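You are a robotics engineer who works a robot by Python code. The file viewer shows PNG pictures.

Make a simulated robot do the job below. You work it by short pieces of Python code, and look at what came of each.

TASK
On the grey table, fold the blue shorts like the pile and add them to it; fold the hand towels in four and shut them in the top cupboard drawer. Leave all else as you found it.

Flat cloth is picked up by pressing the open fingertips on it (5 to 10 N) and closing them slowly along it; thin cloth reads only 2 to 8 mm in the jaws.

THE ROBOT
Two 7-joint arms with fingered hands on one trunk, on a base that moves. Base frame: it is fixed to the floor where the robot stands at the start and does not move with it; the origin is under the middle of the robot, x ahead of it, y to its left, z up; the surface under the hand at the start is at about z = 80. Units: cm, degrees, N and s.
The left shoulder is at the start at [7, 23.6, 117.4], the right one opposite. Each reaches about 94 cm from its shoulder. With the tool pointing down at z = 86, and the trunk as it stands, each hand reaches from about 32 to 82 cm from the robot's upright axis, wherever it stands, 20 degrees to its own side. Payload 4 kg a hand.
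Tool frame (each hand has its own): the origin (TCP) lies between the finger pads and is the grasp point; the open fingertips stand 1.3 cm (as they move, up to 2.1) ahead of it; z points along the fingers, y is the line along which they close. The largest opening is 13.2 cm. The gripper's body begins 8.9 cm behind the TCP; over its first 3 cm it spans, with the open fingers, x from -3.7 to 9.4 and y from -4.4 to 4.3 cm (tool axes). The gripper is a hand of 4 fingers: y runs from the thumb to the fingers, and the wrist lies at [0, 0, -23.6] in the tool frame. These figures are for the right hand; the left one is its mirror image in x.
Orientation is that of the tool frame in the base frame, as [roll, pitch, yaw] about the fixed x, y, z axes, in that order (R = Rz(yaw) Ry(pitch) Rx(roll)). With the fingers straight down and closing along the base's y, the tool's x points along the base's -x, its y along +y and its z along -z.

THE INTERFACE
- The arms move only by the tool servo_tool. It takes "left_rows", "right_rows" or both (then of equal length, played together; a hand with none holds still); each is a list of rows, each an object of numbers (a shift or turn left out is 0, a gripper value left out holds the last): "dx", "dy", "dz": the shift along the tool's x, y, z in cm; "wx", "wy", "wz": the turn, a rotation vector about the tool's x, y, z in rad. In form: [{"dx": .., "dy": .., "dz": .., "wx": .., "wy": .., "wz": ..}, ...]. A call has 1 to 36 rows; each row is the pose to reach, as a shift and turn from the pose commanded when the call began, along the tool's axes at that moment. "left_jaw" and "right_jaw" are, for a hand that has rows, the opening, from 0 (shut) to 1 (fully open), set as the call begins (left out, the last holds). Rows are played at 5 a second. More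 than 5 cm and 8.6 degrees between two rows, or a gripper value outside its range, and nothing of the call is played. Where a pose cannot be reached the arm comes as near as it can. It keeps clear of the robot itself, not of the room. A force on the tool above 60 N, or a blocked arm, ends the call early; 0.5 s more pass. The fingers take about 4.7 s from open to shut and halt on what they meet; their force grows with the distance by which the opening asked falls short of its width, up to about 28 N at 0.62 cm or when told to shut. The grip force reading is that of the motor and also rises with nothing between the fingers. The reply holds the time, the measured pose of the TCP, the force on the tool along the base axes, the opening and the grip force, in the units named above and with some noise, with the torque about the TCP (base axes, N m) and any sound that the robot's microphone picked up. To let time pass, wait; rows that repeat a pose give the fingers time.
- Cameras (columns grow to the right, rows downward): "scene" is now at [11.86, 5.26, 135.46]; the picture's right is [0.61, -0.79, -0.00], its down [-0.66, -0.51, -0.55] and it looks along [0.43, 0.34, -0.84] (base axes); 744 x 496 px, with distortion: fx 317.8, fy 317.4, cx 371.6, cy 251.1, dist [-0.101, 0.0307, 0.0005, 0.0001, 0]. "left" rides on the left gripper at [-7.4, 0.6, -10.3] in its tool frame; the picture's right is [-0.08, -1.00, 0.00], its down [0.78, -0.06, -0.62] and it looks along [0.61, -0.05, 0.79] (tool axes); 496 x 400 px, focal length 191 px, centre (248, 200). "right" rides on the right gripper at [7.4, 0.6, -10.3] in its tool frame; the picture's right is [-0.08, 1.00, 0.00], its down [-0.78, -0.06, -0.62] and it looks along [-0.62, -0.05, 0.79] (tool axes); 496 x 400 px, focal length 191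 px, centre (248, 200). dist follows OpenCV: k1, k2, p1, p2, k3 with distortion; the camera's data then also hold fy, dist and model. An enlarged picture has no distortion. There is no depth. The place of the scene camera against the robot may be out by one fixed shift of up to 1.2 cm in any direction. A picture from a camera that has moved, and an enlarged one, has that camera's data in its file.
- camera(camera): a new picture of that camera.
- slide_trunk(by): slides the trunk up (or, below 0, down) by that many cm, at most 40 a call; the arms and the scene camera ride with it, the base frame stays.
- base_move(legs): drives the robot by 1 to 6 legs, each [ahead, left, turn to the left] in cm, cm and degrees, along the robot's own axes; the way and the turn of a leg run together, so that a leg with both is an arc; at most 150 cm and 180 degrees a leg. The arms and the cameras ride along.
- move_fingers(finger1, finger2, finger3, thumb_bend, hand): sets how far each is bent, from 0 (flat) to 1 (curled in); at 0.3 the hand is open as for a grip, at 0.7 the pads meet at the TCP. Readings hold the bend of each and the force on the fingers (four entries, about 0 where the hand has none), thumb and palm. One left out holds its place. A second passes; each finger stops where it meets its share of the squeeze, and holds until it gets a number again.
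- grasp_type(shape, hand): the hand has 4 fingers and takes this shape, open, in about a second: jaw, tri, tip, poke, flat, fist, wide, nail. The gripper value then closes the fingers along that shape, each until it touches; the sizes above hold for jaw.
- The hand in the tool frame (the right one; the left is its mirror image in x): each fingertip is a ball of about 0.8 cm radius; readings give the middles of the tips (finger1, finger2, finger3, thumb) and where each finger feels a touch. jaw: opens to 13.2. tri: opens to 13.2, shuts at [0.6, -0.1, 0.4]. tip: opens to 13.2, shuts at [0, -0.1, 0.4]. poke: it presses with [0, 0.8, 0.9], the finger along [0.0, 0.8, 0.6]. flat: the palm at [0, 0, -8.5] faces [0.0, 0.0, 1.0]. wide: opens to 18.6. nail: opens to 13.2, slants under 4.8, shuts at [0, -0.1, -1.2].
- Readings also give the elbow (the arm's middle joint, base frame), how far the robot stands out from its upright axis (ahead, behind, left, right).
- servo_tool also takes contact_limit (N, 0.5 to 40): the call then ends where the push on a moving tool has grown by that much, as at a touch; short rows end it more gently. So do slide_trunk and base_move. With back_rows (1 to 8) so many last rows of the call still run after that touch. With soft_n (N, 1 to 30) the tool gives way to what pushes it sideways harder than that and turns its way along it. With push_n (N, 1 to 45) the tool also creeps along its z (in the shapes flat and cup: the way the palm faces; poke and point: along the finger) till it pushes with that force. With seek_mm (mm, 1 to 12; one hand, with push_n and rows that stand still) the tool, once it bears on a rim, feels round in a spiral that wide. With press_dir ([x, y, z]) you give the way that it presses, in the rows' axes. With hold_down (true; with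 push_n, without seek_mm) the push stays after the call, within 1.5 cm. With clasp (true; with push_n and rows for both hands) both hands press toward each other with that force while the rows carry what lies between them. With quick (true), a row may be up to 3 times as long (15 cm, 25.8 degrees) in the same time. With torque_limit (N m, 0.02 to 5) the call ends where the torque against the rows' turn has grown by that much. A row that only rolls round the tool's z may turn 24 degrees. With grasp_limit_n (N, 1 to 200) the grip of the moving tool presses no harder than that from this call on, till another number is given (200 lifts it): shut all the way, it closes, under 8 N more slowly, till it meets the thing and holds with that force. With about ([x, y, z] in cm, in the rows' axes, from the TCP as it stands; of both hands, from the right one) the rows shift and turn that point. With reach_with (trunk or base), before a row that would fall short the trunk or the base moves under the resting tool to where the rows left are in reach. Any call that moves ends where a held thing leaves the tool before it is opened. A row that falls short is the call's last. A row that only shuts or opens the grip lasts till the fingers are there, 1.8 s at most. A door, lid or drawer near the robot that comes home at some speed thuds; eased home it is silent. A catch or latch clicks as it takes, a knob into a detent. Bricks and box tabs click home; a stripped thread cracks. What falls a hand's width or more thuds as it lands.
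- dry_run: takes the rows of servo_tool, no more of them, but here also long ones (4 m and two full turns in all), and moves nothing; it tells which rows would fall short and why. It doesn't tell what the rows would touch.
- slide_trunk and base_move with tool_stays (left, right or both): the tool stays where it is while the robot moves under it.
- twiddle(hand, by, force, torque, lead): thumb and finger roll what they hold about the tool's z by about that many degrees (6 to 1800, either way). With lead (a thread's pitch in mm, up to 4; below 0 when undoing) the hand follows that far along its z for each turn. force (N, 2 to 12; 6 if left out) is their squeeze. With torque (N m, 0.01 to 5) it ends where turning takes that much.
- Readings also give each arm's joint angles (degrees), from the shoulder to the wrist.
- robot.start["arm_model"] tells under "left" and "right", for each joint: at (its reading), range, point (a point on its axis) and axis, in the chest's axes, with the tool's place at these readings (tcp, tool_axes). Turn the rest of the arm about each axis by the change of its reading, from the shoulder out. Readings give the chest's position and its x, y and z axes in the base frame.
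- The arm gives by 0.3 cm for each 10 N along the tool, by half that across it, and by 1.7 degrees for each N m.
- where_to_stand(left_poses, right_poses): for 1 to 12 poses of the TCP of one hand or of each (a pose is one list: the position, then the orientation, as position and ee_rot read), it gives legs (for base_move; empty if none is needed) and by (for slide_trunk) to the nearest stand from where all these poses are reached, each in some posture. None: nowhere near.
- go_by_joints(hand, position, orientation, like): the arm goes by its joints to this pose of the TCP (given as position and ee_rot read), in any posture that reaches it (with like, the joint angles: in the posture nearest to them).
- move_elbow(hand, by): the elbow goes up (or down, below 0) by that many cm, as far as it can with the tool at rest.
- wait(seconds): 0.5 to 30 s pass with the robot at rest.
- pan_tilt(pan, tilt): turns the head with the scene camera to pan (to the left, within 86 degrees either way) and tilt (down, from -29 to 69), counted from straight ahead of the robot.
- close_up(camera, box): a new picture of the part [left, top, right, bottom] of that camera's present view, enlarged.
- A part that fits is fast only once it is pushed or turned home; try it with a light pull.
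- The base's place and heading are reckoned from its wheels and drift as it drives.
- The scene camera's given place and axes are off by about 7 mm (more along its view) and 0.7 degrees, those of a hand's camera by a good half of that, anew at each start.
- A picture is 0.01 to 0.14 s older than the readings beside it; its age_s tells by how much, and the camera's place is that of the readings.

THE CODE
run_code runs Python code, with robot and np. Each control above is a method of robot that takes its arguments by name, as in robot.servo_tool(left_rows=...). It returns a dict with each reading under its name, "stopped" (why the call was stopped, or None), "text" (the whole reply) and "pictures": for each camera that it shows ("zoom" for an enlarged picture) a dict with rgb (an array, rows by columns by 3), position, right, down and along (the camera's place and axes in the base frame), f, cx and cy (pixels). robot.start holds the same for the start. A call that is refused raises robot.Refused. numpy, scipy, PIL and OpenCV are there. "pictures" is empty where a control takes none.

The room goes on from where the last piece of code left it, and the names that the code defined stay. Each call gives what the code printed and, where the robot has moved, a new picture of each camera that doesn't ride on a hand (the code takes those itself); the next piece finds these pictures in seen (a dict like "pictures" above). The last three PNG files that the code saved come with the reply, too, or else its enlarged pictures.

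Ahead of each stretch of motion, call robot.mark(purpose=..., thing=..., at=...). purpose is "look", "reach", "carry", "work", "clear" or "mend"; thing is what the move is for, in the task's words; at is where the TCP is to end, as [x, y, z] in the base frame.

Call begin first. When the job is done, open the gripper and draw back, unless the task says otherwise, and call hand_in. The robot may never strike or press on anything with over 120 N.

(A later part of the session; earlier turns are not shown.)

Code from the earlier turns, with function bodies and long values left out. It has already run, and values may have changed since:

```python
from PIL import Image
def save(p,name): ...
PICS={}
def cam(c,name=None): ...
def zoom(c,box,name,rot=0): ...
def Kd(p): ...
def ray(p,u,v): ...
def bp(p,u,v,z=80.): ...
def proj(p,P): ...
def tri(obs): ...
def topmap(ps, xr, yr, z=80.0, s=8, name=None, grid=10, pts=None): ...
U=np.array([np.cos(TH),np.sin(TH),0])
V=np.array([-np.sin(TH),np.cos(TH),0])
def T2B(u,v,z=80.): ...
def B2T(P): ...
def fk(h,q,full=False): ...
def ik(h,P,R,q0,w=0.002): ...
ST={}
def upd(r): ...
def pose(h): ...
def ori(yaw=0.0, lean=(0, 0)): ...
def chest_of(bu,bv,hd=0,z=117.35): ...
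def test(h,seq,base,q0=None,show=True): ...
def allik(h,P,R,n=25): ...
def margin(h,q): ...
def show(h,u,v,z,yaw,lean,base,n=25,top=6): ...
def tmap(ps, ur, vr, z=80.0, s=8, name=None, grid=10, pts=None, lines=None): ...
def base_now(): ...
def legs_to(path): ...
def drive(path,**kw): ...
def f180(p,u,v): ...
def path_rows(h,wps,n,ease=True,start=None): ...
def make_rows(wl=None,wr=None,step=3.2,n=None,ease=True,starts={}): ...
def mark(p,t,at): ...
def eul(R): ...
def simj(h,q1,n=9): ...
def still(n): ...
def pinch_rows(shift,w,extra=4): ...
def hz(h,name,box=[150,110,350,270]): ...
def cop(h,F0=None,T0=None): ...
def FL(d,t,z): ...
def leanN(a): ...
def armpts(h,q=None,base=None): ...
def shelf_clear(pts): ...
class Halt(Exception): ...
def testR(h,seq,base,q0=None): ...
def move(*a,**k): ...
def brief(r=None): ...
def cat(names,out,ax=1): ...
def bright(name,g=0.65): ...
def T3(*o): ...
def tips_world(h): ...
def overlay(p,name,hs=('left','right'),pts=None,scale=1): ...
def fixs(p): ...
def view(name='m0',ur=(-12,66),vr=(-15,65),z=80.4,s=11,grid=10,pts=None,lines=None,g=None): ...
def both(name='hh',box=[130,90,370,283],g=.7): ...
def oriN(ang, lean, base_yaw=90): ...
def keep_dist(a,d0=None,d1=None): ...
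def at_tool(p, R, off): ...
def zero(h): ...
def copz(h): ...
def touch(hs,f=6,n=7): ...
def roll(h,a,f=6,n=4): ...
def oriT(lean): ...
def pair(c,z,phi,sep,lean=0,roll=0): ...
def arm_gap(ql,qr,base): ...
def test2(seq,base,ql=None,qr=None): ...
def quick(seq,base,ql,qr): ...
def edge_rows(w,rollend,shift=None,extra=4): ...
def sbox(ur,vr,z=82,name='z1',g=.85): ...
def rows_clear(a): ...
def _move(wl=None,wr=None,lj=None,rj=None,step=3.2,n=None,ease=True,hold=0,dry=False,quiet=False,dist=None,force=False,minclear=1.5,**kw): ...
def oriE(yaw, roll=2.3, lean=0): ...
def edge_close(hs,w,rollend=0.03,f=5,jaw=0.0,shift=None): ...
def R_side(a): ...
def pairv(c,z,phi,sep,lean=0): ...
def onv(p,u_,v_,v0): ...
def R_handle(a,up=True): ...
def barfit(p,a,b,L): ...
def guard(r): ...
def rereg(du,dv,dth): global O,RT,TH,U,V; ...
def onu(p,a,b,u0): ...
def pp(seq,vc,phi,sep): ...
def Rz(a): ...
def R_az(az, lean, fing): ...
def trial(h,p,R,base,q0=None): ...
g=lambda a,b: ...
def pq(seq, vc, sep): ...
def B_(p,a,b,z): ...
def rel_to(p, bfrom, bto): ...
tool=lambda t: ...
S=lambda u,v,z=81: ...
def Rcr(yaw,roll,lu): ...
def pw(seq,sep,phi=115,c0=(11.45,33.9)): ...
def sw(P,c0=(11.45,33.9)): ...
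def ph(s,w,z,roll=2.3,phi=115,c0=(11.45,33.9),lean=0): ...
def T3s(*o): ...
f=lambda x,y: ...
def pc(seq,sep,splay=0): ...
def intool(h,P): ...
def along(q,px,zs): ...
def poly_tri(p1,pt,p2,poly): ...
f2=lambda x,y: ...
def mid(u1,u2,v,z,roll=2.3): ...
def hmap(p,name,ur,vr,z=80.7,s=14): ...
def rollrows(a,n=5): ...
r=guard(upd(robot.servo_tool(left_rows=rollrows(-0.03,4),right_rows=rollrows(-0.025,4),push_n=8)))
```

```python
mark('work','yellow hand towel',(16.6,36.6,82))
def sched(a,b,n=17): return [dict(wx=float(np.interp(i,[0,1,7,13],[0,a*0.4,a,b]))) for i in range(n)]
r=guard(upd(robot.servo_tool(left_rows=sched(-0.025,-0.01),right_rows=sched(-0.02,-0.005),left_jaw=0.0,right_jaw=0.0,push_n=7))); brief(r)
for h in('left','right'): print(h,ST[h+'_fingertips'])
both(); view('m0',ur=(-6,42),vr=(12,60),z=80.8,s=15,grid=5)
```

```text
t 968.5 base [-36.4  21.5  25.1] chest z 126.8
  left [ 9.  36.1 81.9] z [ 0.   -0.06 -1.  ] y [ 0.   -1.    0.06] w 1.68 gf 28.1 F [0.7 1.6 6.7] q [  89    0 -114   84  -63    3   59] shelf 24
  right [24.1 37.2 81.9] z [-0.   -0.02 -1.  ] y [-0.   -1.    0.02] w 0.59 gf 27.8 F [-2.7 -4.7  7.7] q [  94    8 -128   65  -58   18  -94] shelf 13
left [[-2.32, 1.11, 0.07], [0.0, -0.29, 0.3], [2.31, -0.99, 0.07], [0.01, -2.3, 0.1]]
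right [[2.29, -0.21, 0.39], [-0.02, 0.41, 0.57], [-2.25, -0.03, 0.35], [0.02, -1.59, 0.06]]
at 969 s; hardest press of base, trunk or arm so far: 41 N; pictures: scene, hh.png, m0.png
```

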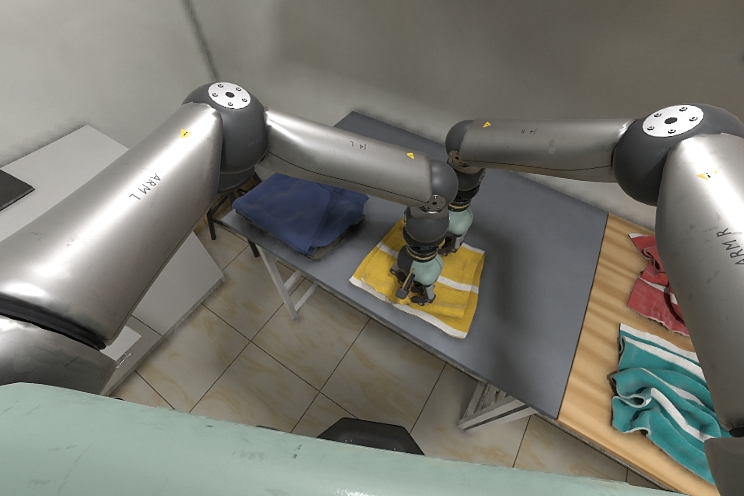

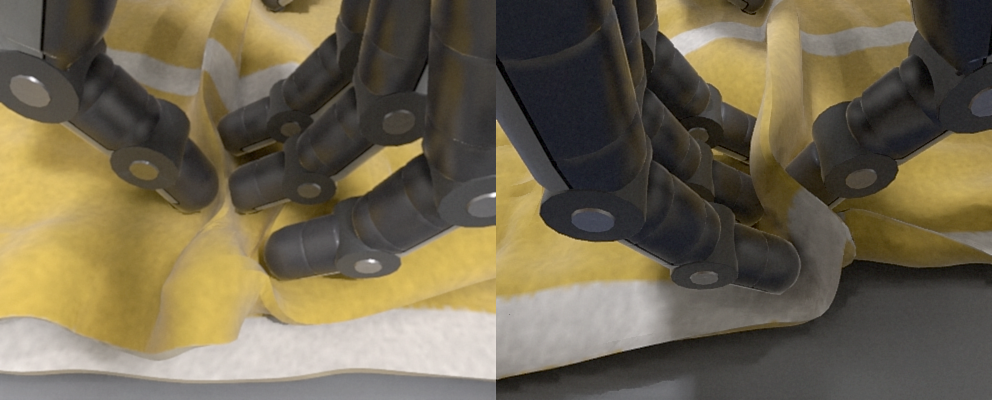

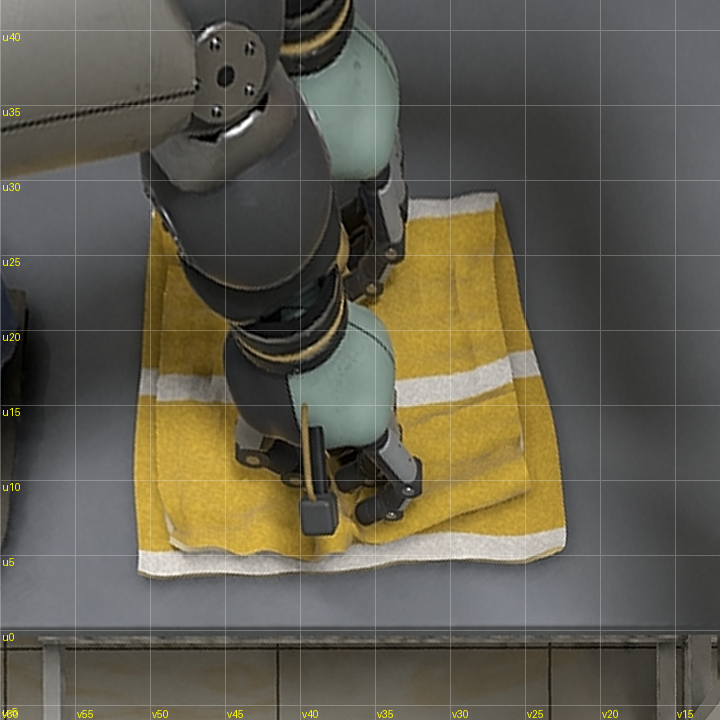

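```python
mark('mend','yellow hand towel',(5.3,36.2,82))
R0=oriE(180,-1.5)
move([((11.0,36.0,82.8),R0)],None,step=1.0,quiet=True)
r=upd(robot.servo_tool(left_rows=still(3),left_jaw=0.5))
move([((10.5,36.1,85.6),R0),((7,36.2,86),R0),((5.3,36.2,84.2),oriE(180,-0.8))],None,step=1.8)
zl=zoom('left',[110,70,390,296],'zl',rot=180); bright('zl',0.75)
a=cam('left'); tmap([a,zl],(0,16),(19,54),z=80.4,s=24,name='ml',grid=2)
view('m0',ur=(-6,42),vr=(12,60),z=80.8,s=15,grid=5)
```

```text
t 974.4 base [-36.4  21.5  25.1] chest z 126.8
  left [ 5.3 36.3 84.2] z [-0.   -0.02 -1.  ] y [-0.01 -1.    0.02] w 6.5 gf 0.0 F [-0.6 -0.2 -1.1] q [  91    3 -111   94  -68   -1   65] shelf 25
  right [24.2 37.2 82. ] z [-0.   -0.02 -1.  ] y [-0.   -1.    0.02] w 0.59 gf 27.5 F [-2.3 -4.3  7.2] q [  94    8 -128   65  -58   18  -94] shelf 13
at 974 s; hardest press of base, trunk or arm so far: 41 N; pictures: scene, zl.png, ml.png, m0.png
```

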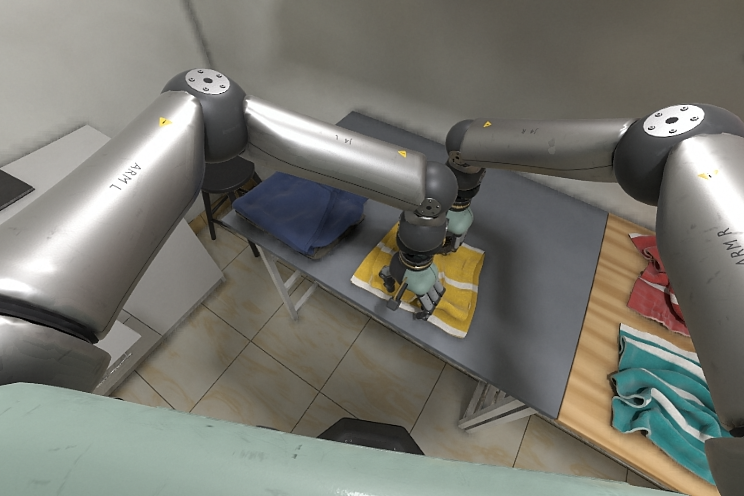

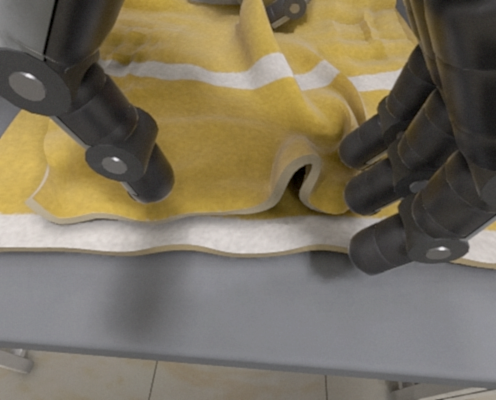

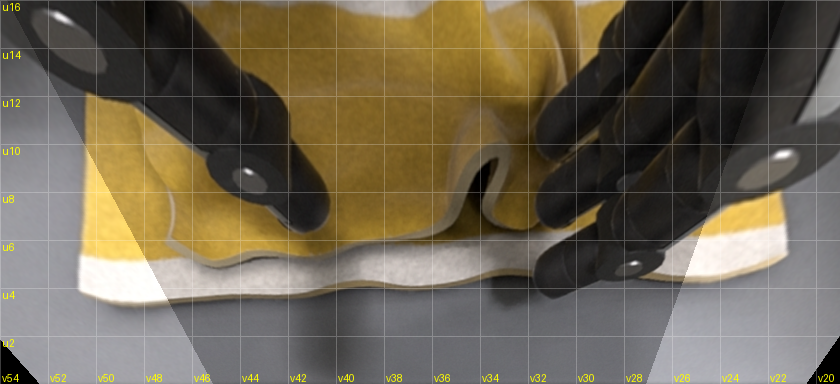

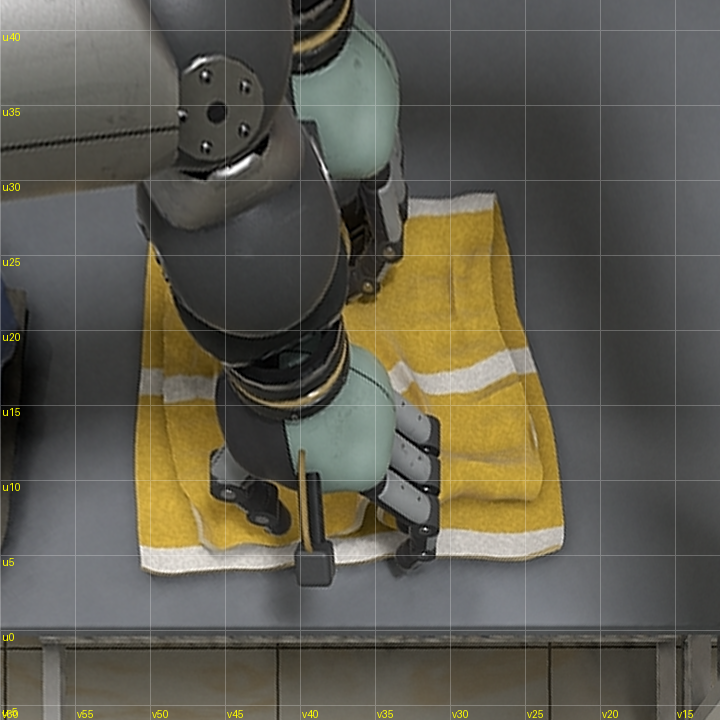

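```python
R1=Rcr(184,-1.0,6)
move([((5.0,36.15,82.3),R1)],None,step=1.2,quiet=True)
touch(['left'],8,6)
zl=zoom('left',[110,70,390,296],'zl',rot=180); bright('zl',0.75)
```

```text
t 977.6 base [-36.4  21.5  25.1] chest z 127.0
  left [ 5.  36.2 82. ] z [ 0.11 -0.01 -0.99] y [ 0.07 -1.    0.02] w 6.6 gf 0.1 F [-2.2 -0.9  8.1] q [  88    5 -114   99  -64  -11   72] shelf 29
  right [24.2 37.2 82. ] z [-0.   -0.02 -1.  ] y [-0.   -1.    0.02] w 0.59 gf 27.9 F [-1.8 -3.7  7. ] q [  93    8 -128   65  -57   18  -94] shelf 13
left cop (array([-0.7,  0.6, -8.3]), array([24., -1., -5.]), np.float64(-0.0), np.float64(-3.0)) [[-2.29, 4.1, 0.5], [-0.01, 4.12, 0.5], [2.3, 4.13, 0.63], [-0.11, -4.2, 0.32]]
at 978 s; hardest press of base, trunk or arm so far: 41 N; pictures: scene, zl.png
```

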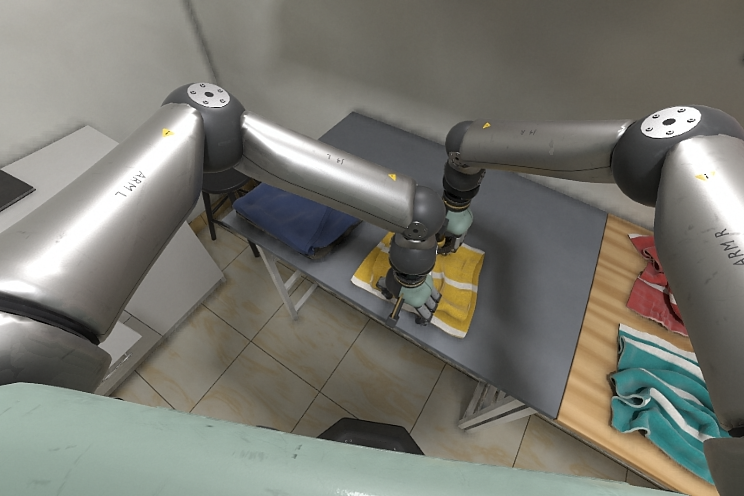

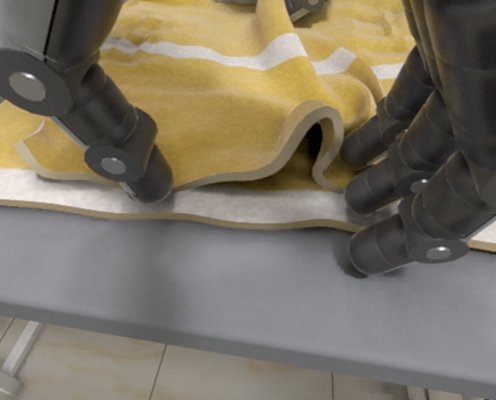

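```python
r=guard(upd(robot.servo_tool(left_rows=rollrows(0.03,4),push_n=8))); print(copz('left'))
mark('work','yellow hand towel',(5,38.6,82))
edge_close(['left'],6.6,rollend=0.02,f=7,jaw=0.0,shift=-2.4)
zl=zoom('left',[110,70,390,296],'zl',rot=180); bright('zl',0.75)
view('m0',ur=(-6,42),vr=(12,60),z=80.8,s=15,grid=5)
```

```text
(array([-1.2,  0.4, -5.8]), array([ 2.,  1., -3.]), np.float64(0.4), np.float64(-0.5))
t 982.4 base [-36.4  21.5  25.1] chest z 127.0
  left [ 4.9 38.5 82. ] z [ 0.11  0.03 -0.99] y [ 0.07 -1.   -0.02] w 2.81 gf 24.7 F [-1.7 -0.4  7.4] q [  89    6 -114   99  -65  -11   71] shelf 29
  right [24.2 37.2 82. ] z [-0.   -0.02 -1.  ] y [-0.   -1.    0.02] w 0.59 gf 27.4 F [-1.9 -4.1  7.1] q [  93    8 -128   65  -57   18  -94] shelf 13
left [[-2.31, 0.21, 0.4], [-0.01, 2.85, 0.58], [2.34, 4.86, 0.5], [-0.03, -2.14, 0.46]]
at 984 s; hardest press of base, trunk or arm so far: 41 N; pictures: scene, zl.png, m0.png
```

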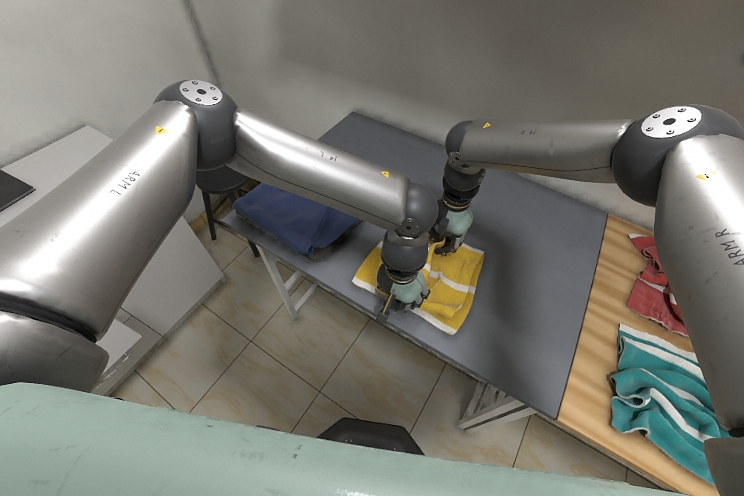

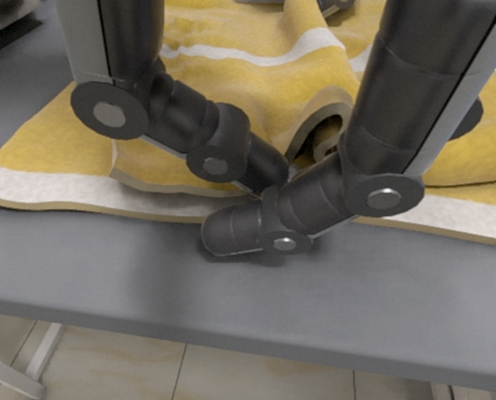

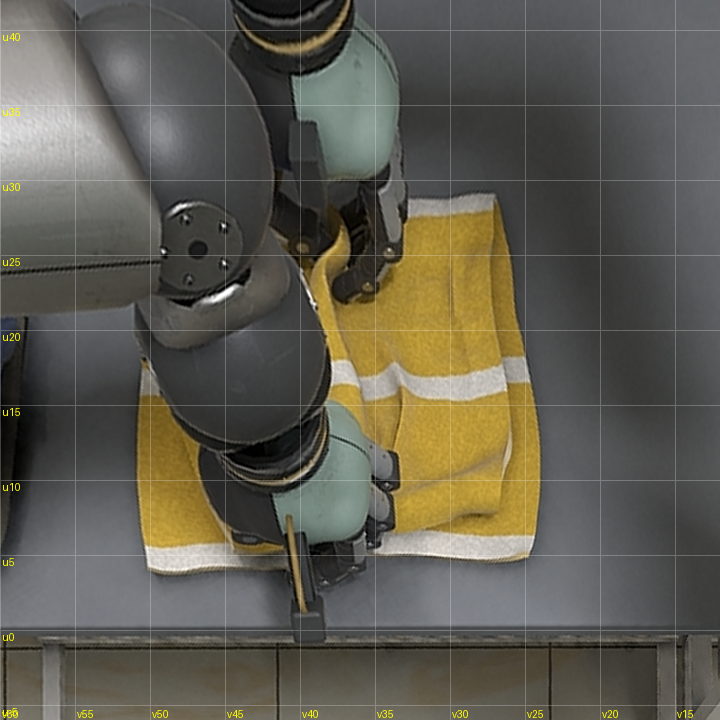

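```python
rows=[dict(dz=-0.08*min(i+1,3)) for i in range(7)]
r=guard(upd(robot.servo_tool(left_rows=rows,left_jaw=0.0))); brief(r); print(ST['left_fingertips'],ST['left_finger forces'])
zl=zoom('left',[110,70,390,296],'zl',rot=180); bright('zl',0.75)
view('m0',ur=(-6,42),vr=(12,60),z=80.8,s=15,grid=5)
```

```text
t 985.2 base [-36.4  21.5  25.1] chest z 126.9
  left [ 4.8 38.5 82. ] z [ 0.1   0.03 -0.99] y [ 0.07 -1.   -0.02] w 0.49 gf 27.3 F [ 0.  -2.2  2.2] q [  89    6 -114   99  -65  -11   71] shelf 29
  right [24.2 37.2 82. ] z [-0.   -0.02 -1.  ] y [-0.   -1.    0.02] w 0.56 gf 28.3 F [-2.2 -3.9  7.2] q [  93    8 -128   65  -57   18  -94] shelf 13
[[-2.29, -1.41, -0.2], [-0.01, 2.13, 0.56], [2.31, 2.34, 0.37], [0.01, 0.63, -0.54]] [0.0, 0.0, 0.0, 0.0, 0.0, 0.0]
at 985 s; hardest press of base, trunk or arm so far: 41 N; pictures: scene, zl.png, m0.png
```

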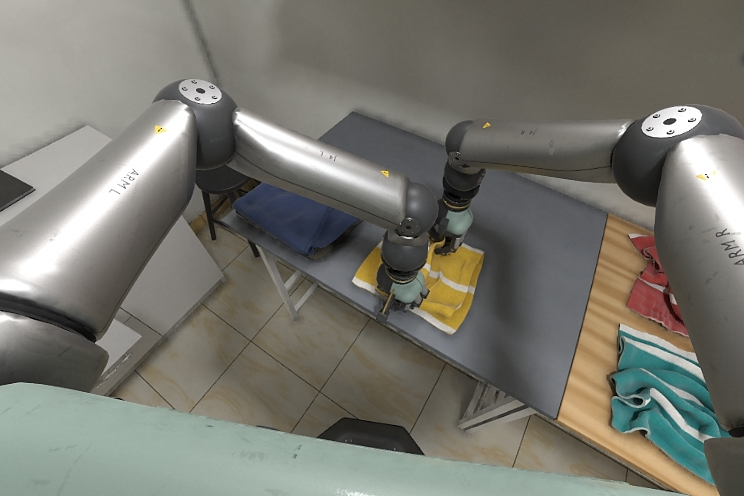

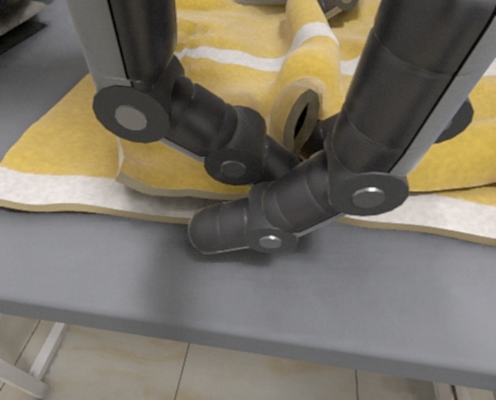

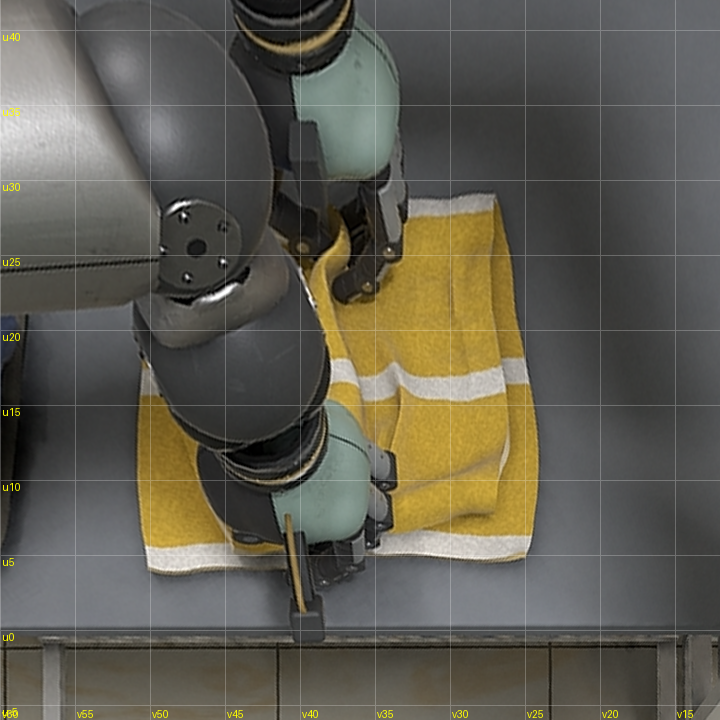

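```python
mark('work','yellow hand towel',(15,37.5,86))
move([((5.3,38.3,86),Rcr(184,0,6))],[((24.0,37.2,86),oriE(180,0))],step=1.3)
zl=zoom('left',[110,70,390,296],'zl',rot=180); bright('zl',0.75)
q=sbox((0,32),(20,52),z=83)
```

```text
t 987.0 base [-36.4  21.5  25.1] chest z 126.8
  left [ 5.4 38.4 85.9] z [ 0.1   0.01 -0.99] y [ 0.07 -1.    0.  ] w 0.4 gf 28.4 F [-0.8 -0.4 -1.6] q [  93    8 -111  102  -68   -8   72] shelf 27
  right [24.  37.3 85.8] z [ 0.  0. -1.] y [ 0.01 -1.   -0.  ] w 0.49 gf 28.2 F [-0.2 -0.8 -0.2] q [  96   12 -123   70  -62   16  -95] shelf 11
at 987 s; hardest press of base, trunk or arm so far: 41 N; pictures: scene, zl.png, z1.png
```

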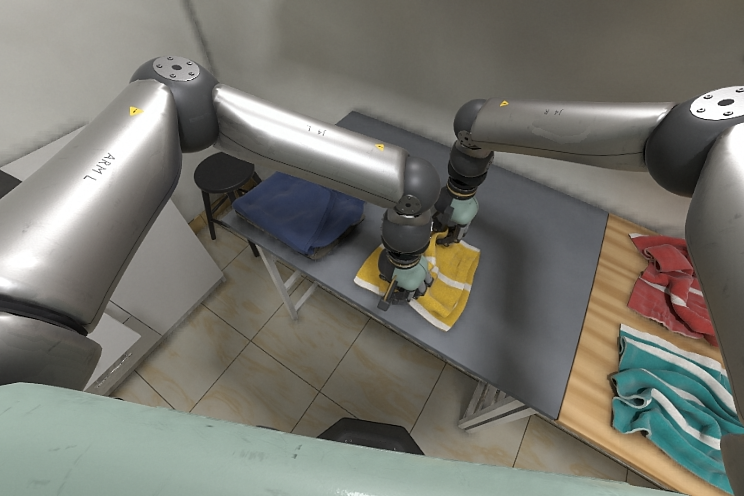

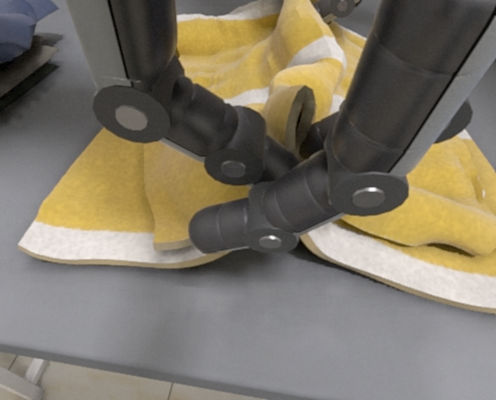

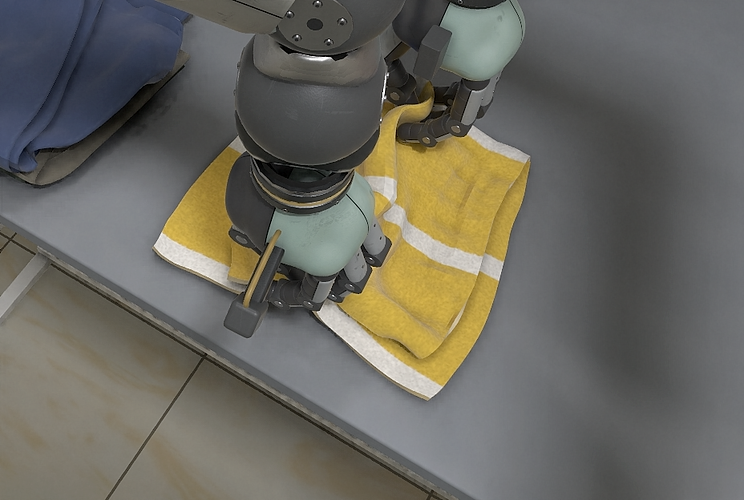

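```python
def pl(seq,sep,dl=(0,0,0),tiltL=0):
    L=[];Rr=[]
    for (u,v,z,phi,lean) in seq:
        e=np.array([np.cos(np.radians(phi)),np.sin(np.radians(phi))]); bd=np.array([e[1],-e[0]]); c=np.array([u,v],float)
        L.append((tuple(np.r_[c+e*sep/2,z]),ori(phi,tuple(lean*bd-tiltL*e)))); Rr.append((tuple(np.r_[c-e*sep/2,z]),ori(phi,tuple(lean*bd))))
    return dict(wl=L,wr=Rr)
W=pl([(14.7,37.7,92,178,0),(14,37.5,98.5,172,0),(12,36,100.5,143,0),(10,34,100.5,115,0)],18.5,tiltL=4)
r=move(**W,step=2.2,dry=True)
if 'fall short' not in r['text']:
    move(**W,step=2.2)
    a=cam('left','l0'); b=cam('right','r0')
    both(); q=sbox((-2,30),(16,52),z=93)
```

```text
dry 23 shelf 5.7 ['every row is in reach']
t 992.1 base [-36.4  21.5  25.1] chest z 126.8
  left [  6.1  42.3 100.5] z [ 0.02 -0.06 -1.  ] y [-0.9  -0.43  0.  ] w 0.36 gf 28.0 F [-0.6 -0.3 -1.2] q [ 116   14 -113  106  -64   20    2] shelf 23
  right [ 13.9  25.6 100.4] z [-0.    0.01 -1.  ] y [-0.91 -0.42 -0.  ] w 0.33 gf 28.1 F [-0.1 -0.5 -0.1] q [ 117   36 -115  116  -73   15  -13] shelf 12
at 994 s; hardest press of base, trunk or arm so far: 41 N; pictures: scene, r0.png, hh.png, z1.png
```

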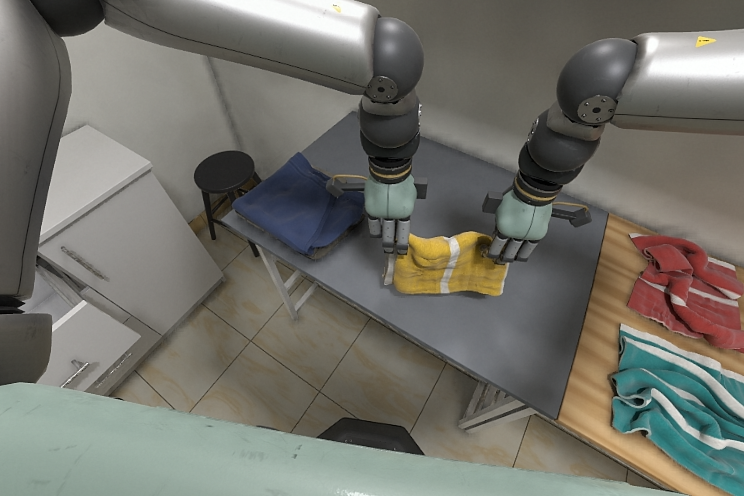

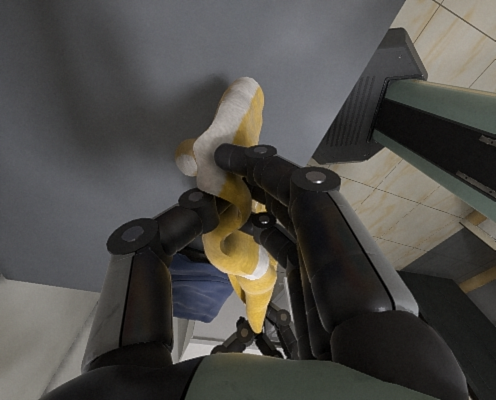

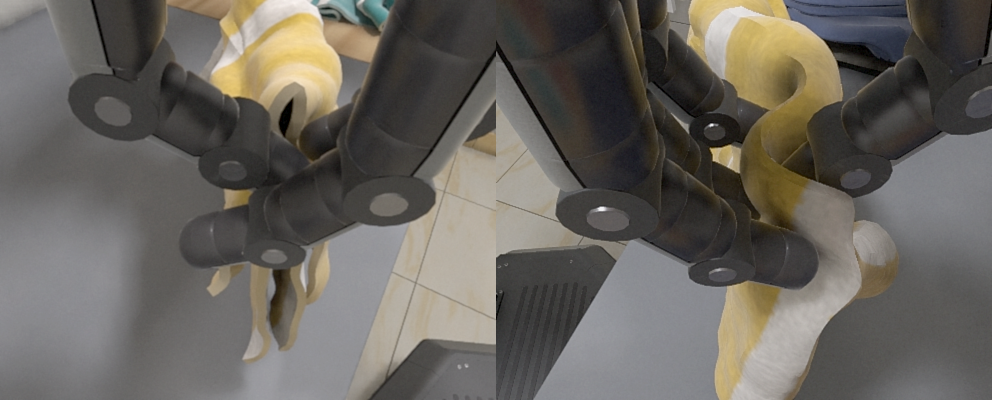

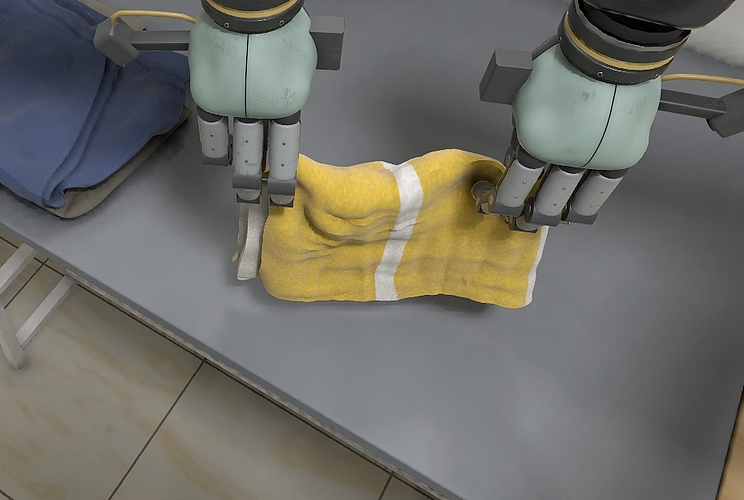

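```python
mark('carry','yellow hand towel',(-55,104,100))
drive([(-52,36,58),(-55.5,55,90)],contact_limit=15)
r=upd(robot.pan_tilt(pan=0,tilt=52))
both(); s=fixs(cam('scene','s0'))
```

```text
t 1003.6 base [-55.7  53.6  90.8] chest z 126.8
  left [-57.7 101.3 100.5] z [ 0.07 -0.   -1.  ] y [ 0.02 -1.    0.  ] w 0.03 gf 28.2 F [ 0.3 -0.6 -1.2] q [ 116   14 -113  106  -64   20    2] shelf 85
  right [-39.3 101.6 100.4] z [-0.01 -0.   -1.  ] y [ 0.01 -1.   -0.  ] w 0.26 gf 28.1 F [ 0.4 -0.4 -0.3] q [ 117   36 -115  116  -73   15  -12] shelf 39
at 1005 s; hardest press of base, trunk or arm so far: 41 N; pictures: scene, hh.png, s0.png
```

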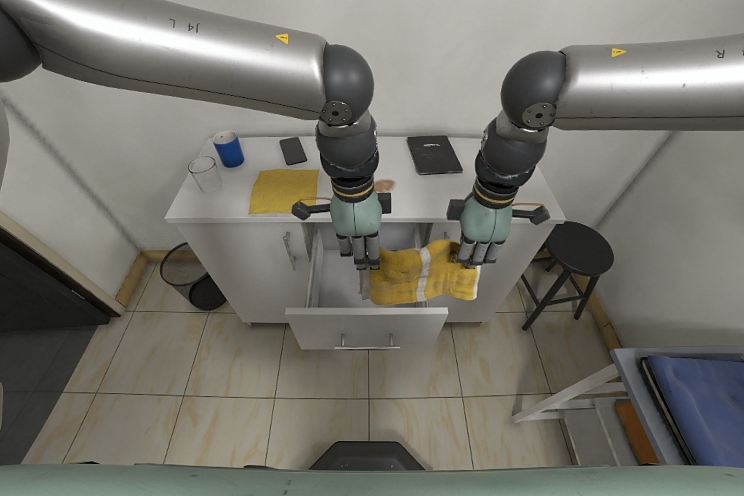

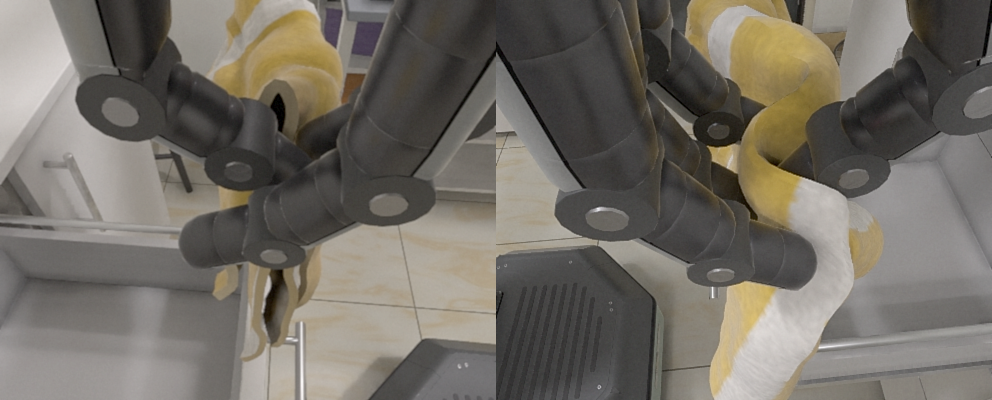

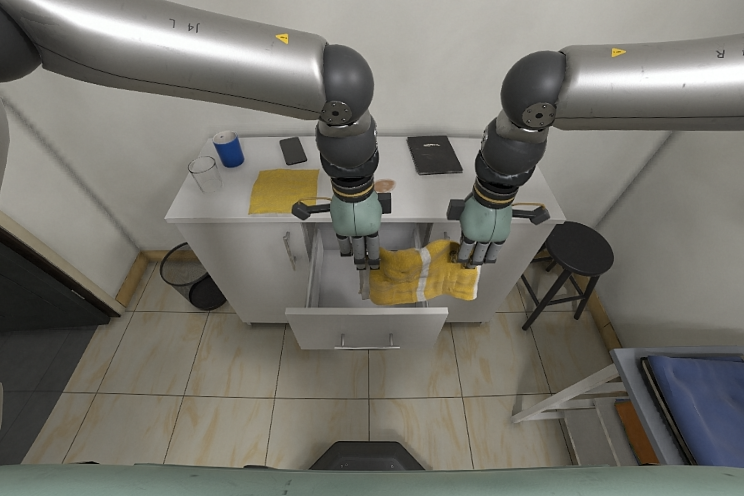

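```python
q=fixs(zoom('scene',[270,200,465,360],'z1')); PICS['z1']=q; bright('z1',0.9)
a=cam('left','l0'); b=cam('right','r0')
Image.fromarray(np.hstack([a['rgb'],b['rgb']])).resize((1488,600),Image.LANCZOS).save('lr.png'); bright('lr',0.8)
for nm,px,z in [('fl',(286,309),79.2),('fr',(447,308),79.2),('cl',(166,219),81.5),('cr',(565,221),81.5)]:
    print(nm,B2T(bp(s,*px,z)).round(1))
Image.open('z1.png').save('z1.png')
```

```text
fl [-74.6 101.7  79.2]
fr [-37.  102.6  79.2]
cl [-113.9  128.1   81.5]
cr [  0.9 129.3  81.5]
at 1005 s; hardest press of base, trunk or arm so far: 41 N; pictures: r0.png, lr.png, z1.png
```

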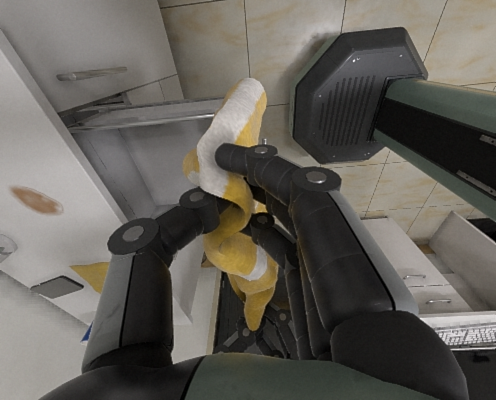

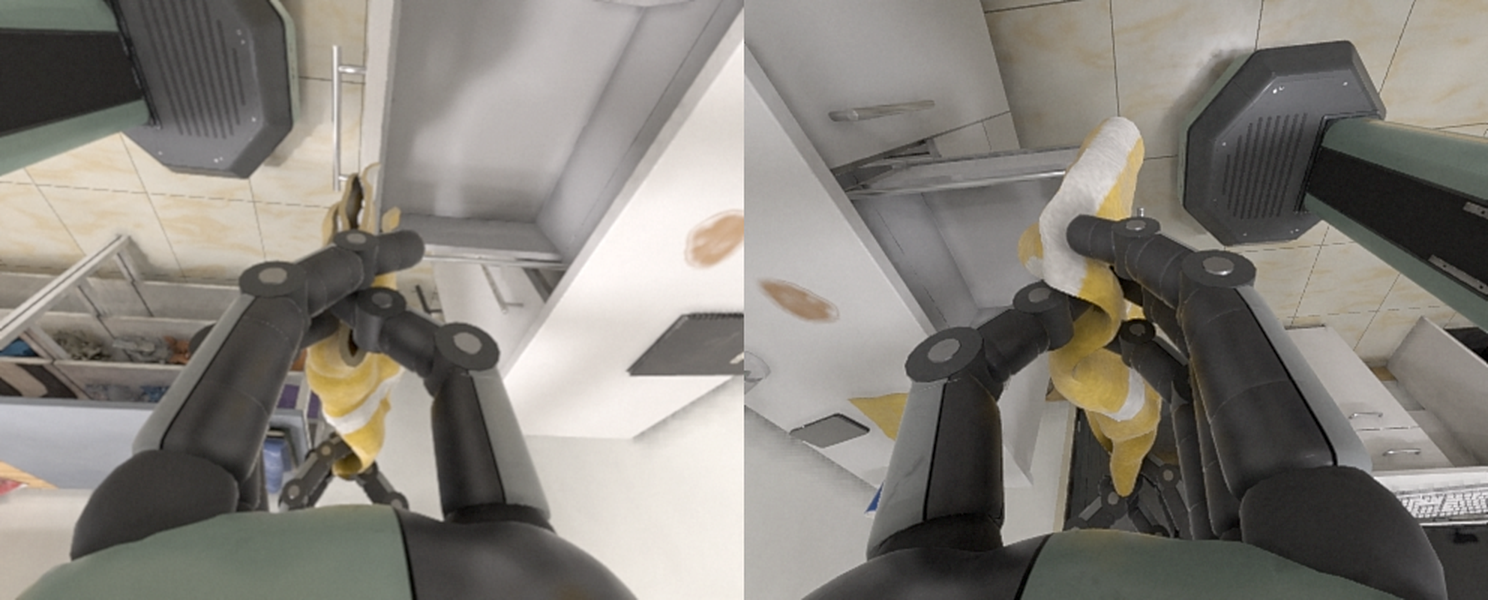

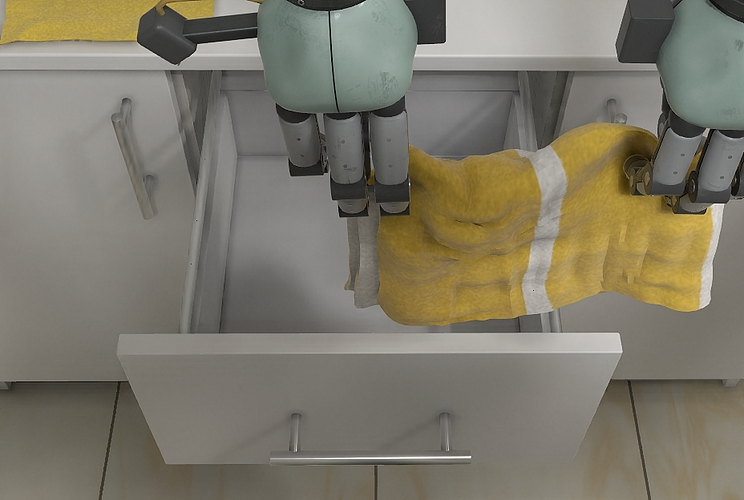

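```python
q=PICS['z1']; a=PICS['l0']; b=PICS['r0']
for nm,px,z in [('in l',(120,335),79.2),('in r',(618,333),79.2),('out l',(117,353),79.2),('out r',(622,352),79.2),('floor bl',(238,156),59.5),('floor l',(222,330),59.5),('floor r',(518,325),59.5),('counter',(100,56),82),('counter',(560,57),82),('counter low',(100,70),79.8),('counter low',(560,70),79.8)]:
    print(nm,B2T(bp(q,*px,z)).round(1))
print('left cam')
for nm,px,z in [('panel in',(400/1.5,5/1.5),79.2),('panel in',(383/1.5,190/1.5),79.2),('floor br',(537/1.5,222/1.5),59.5),('floor r',(405/1.5,213/1.5),59.5),('counter',(744/1.5,15/1.5),82),('counter',(505/1.5,392/1.5),82)]:
    print(nm,B2T(bp(a,*px,z)).round(1))
print('right cam')
for nm,px,z in [('counter',(3,40),82),('counter',(130,220),82),('floor br',(118,130),59.5),('floor bl',(153,202),59.5)]:
    print(nm,B2T(bp(b,*px,z)).round(1))
# right rail: lines in left cam, right cam, scene
def line_pl(p,a1,a2):
    o,r1=ray(p,*a1); _,r2=ray(p,*a2); n=np.cross(r1,r2); n/=np.linalg.norm(n); return n,n@o
def line_at_v(pls,v):
    A=[n for n,d in pls]+[V]; bb=[d for n,d in pls]+[T2B(0,v,0)@V]
    return B2T(np.linalg.lstsq(np.array(A),np.array(bb),rcond=None)[0]).round(1)
pls=[line_pl(a,(430/1.5,255/1.5),(560/1.5,266/1.5)),line_pl(b,(75,128),(210,116))]
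print('right rail',line_at_v(pls,110),line_at_v(pls,125))
pls=[line_pl(q,(186,330),(208,155))]
for z in(70,72,74): print('left rail',z,B2T(bp(q,186,330,z)).round(1),B2T(bp(q,208,155,z)).round(1),'right',B2T(bp(q,555,325,z)).round(1))
zr=zoom('right',[50,80,230,225],'zr'); bright('zr',0.7)
zl=zoom('left',[250,60,400,200],'zl'); bright('zl',1.1)
```

```text
in l [-74.6 102.   79.2]
in r [-37.  102.7  79.2]
out l [-74.6 100.5  79.2]
out r [-36.9 101.1  79.2]
floor bl [-71.2 134.6  59.5]
floor l [-70.6 112.9  59.5]
floor r [-41.4 113.9  59.5]
counter [-80.4 128.2  82. ]
counter [-39.2 128.8  82. ]
counter low [-81.  128.5  79.8]
counter low [-38.8 129.3  79.8]
left cam
panel in [-68.2 102.2  79.2]
panel in [-54.2 102.6  79.2]
floor br [-43.7 133.7  59.5]
floor r [-43.  108.5  59.5]
counter [-69.7 125.9  82. ]
counter [-20.8 129.1  82. ]
right cam
counter [-29.1 129.2  82. ]
counter [-58.2 127.6  82. ]
floor br [-46.4 136.6  59.5]
floor bl [-71.  136.5  59.5]
right rail [-41.6 110.   71.2] [-41.8 125.   71.4]
left rail 70 [-71.8 107.3  70. ] [-72.2 126.5  70. ] right [-39.9 108.3  70. ]
left rail 72 [-71.3 106.3  72. ] [-71.7 124.9  72. ] right [-40.3 107.2  72. ]
left rail 74 [-70.9 105.2  74. ] [-71.3 123.4  74. ] right [-40.7 106.1  74. ]
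at 1005 s; hardest press of base, trunk or arm so far: 41 N; pictures: zr.png, zl.png
```

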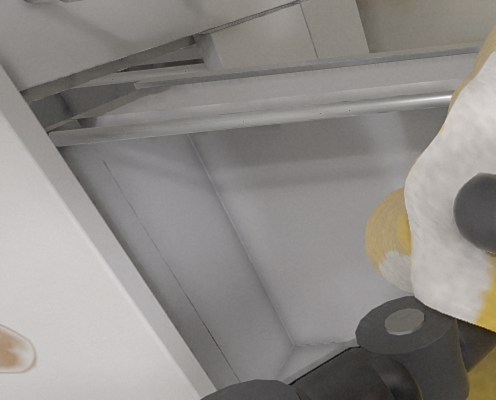

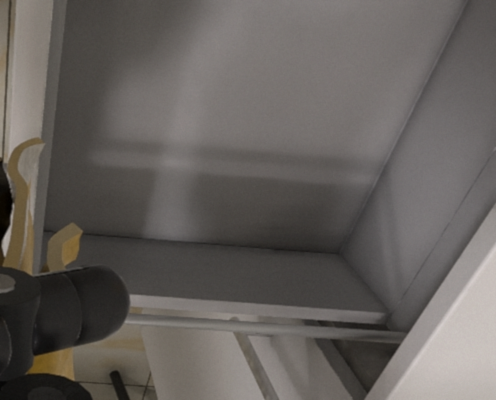

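```python
print('floor br',T3((zl,340,250),(zr,188,137)))
print('floor bl',T3((zr,293,347),(q,238,156)))
pls=[line_pl(zl,(130,320),(405,337)),line_pl(zr,(60,137),(450,100))]
print('rail l+r',line_at_v(pls,108),line_at_v(pls,125))
pls=[line_pl(zl,(130,320),(405,337)),line_pl(q,(555,325),(526,100))]
print('rail l+s',line_at_v(pls,108),line_at_v(pls,125))
pls=[line_pl(zl,(135,297),(385,314)),line_pl(zr,(130,113),(460,78))]
print('wall top inner?',line_at_v(pls,108),line_at_v(pls,125))
pls=[line_pl(zl,(80,235),(340,250)),line_pl(q,(519,328),(517,318))]
pls=[line_pl(zl,(496,213),(345,400)),line_pl(zr,(0,95),(205,400)),line_pl(q,(100,56),(560,57))]
def line_at_u(pls,u):
    A=[n for n,d in pls]+[U]; bb=[d for n,d in pls]+[T2B(u,0,0)@U]
    return B2T(np.linalg.lstsq(np.array(A),np.array(bb),rcond=None)[0]).round(1)
print('counter top edge',line_at_u(pls[::2],-45),line_at_u(pls[1:],-45))
pls=[line_pl(zl,(65,5),(45,200)),line_pl(q,(120,335),(618,333))]
print('panel inner top',line_at_u(pls,-55))
z2=fixs(zoom('scene',[295,215,345,320],'z2')); bright('z2',0.9)
```

```text
floor br (array([-45.1, 132.4,  63.3]), array([1.2, 1.2]))
floor bl (array([-71. , 134.1,  61.2]), array([0.7, 0.7]))
rail l+r [-41.5 108.   72.1] [-41.9 125.   71.9]
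rail l+s [-39.7 108.   69.4] [-39.9 125.   68.9]
wall top inner? [-41.1 108.   67.6] [-41.6 125.   67.8]
counter top edge [-45.  -56.  274.7] [-45.  104.8 107. ]
panel inner top [-55.  102.5  79.1]
at 1005 s; hardest press of base, trunk or arm so far: 41 N; pictures: z2.png
```

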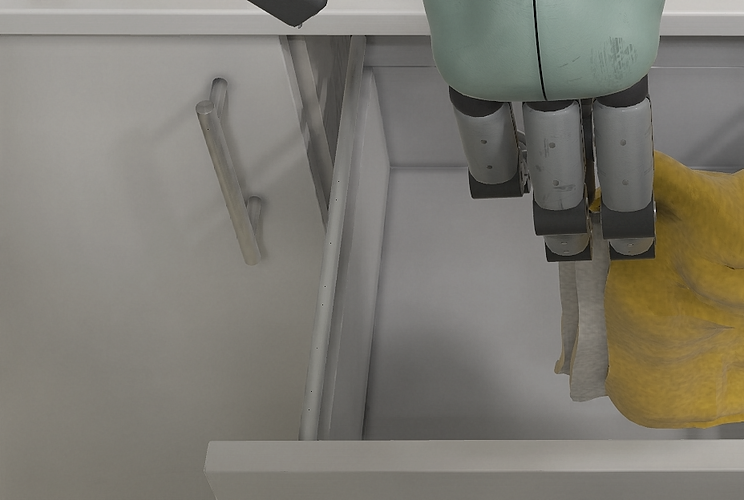

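```python
mark('carry','yellow hand towel',(-56.6,120,81.5))
W=pl([(-53,110,100.5,181,8),(-56.7,120,100.5,181,20)],18.5,tiltL=1)
move(**W,step=2.2,quiet=True)
r=guard(upd(robot.slide_trunk(by=-19,contact_limit=15))); brief(r)
a=cam('left','l0'); b=cam('right','r0')
Image.fromarray(np.hstack([a['rgb'],b['rgb']])).resize((1488,600),Image.LANCZOS).save('lr.png'); bright('lr',0.8)
q=sbox((-78,-34),(100,134),z=72,g=0.9)
```

```text
t 1021.0 base [-55.7  53.6  90.8] chest z 107.9
  left [-66.  119.9  81.5] z [ 0.01  0.34 -0.94] y [ 0.02 -0.94 -0.34] w 0.0 gf 27.7 F [ 0.3 -1.2 -0.9] q [ 115   16 -124   88  -56    6  -17] shelf 95
  right [-47.5 120.2  81.5] z [-0.    0.34 -0.94] y [ 0.02 -0.94 -0.34] w 0.26 gf 28.2 F [-0.1 -0.5 -0.1] q [ 111   17 -118   87  -63    3  -20] shelf 51
at 1022 s; hardest press of base, trunk or arm so far: 41 N; pictures: scene, r0.png, lr.png, z1.png
```

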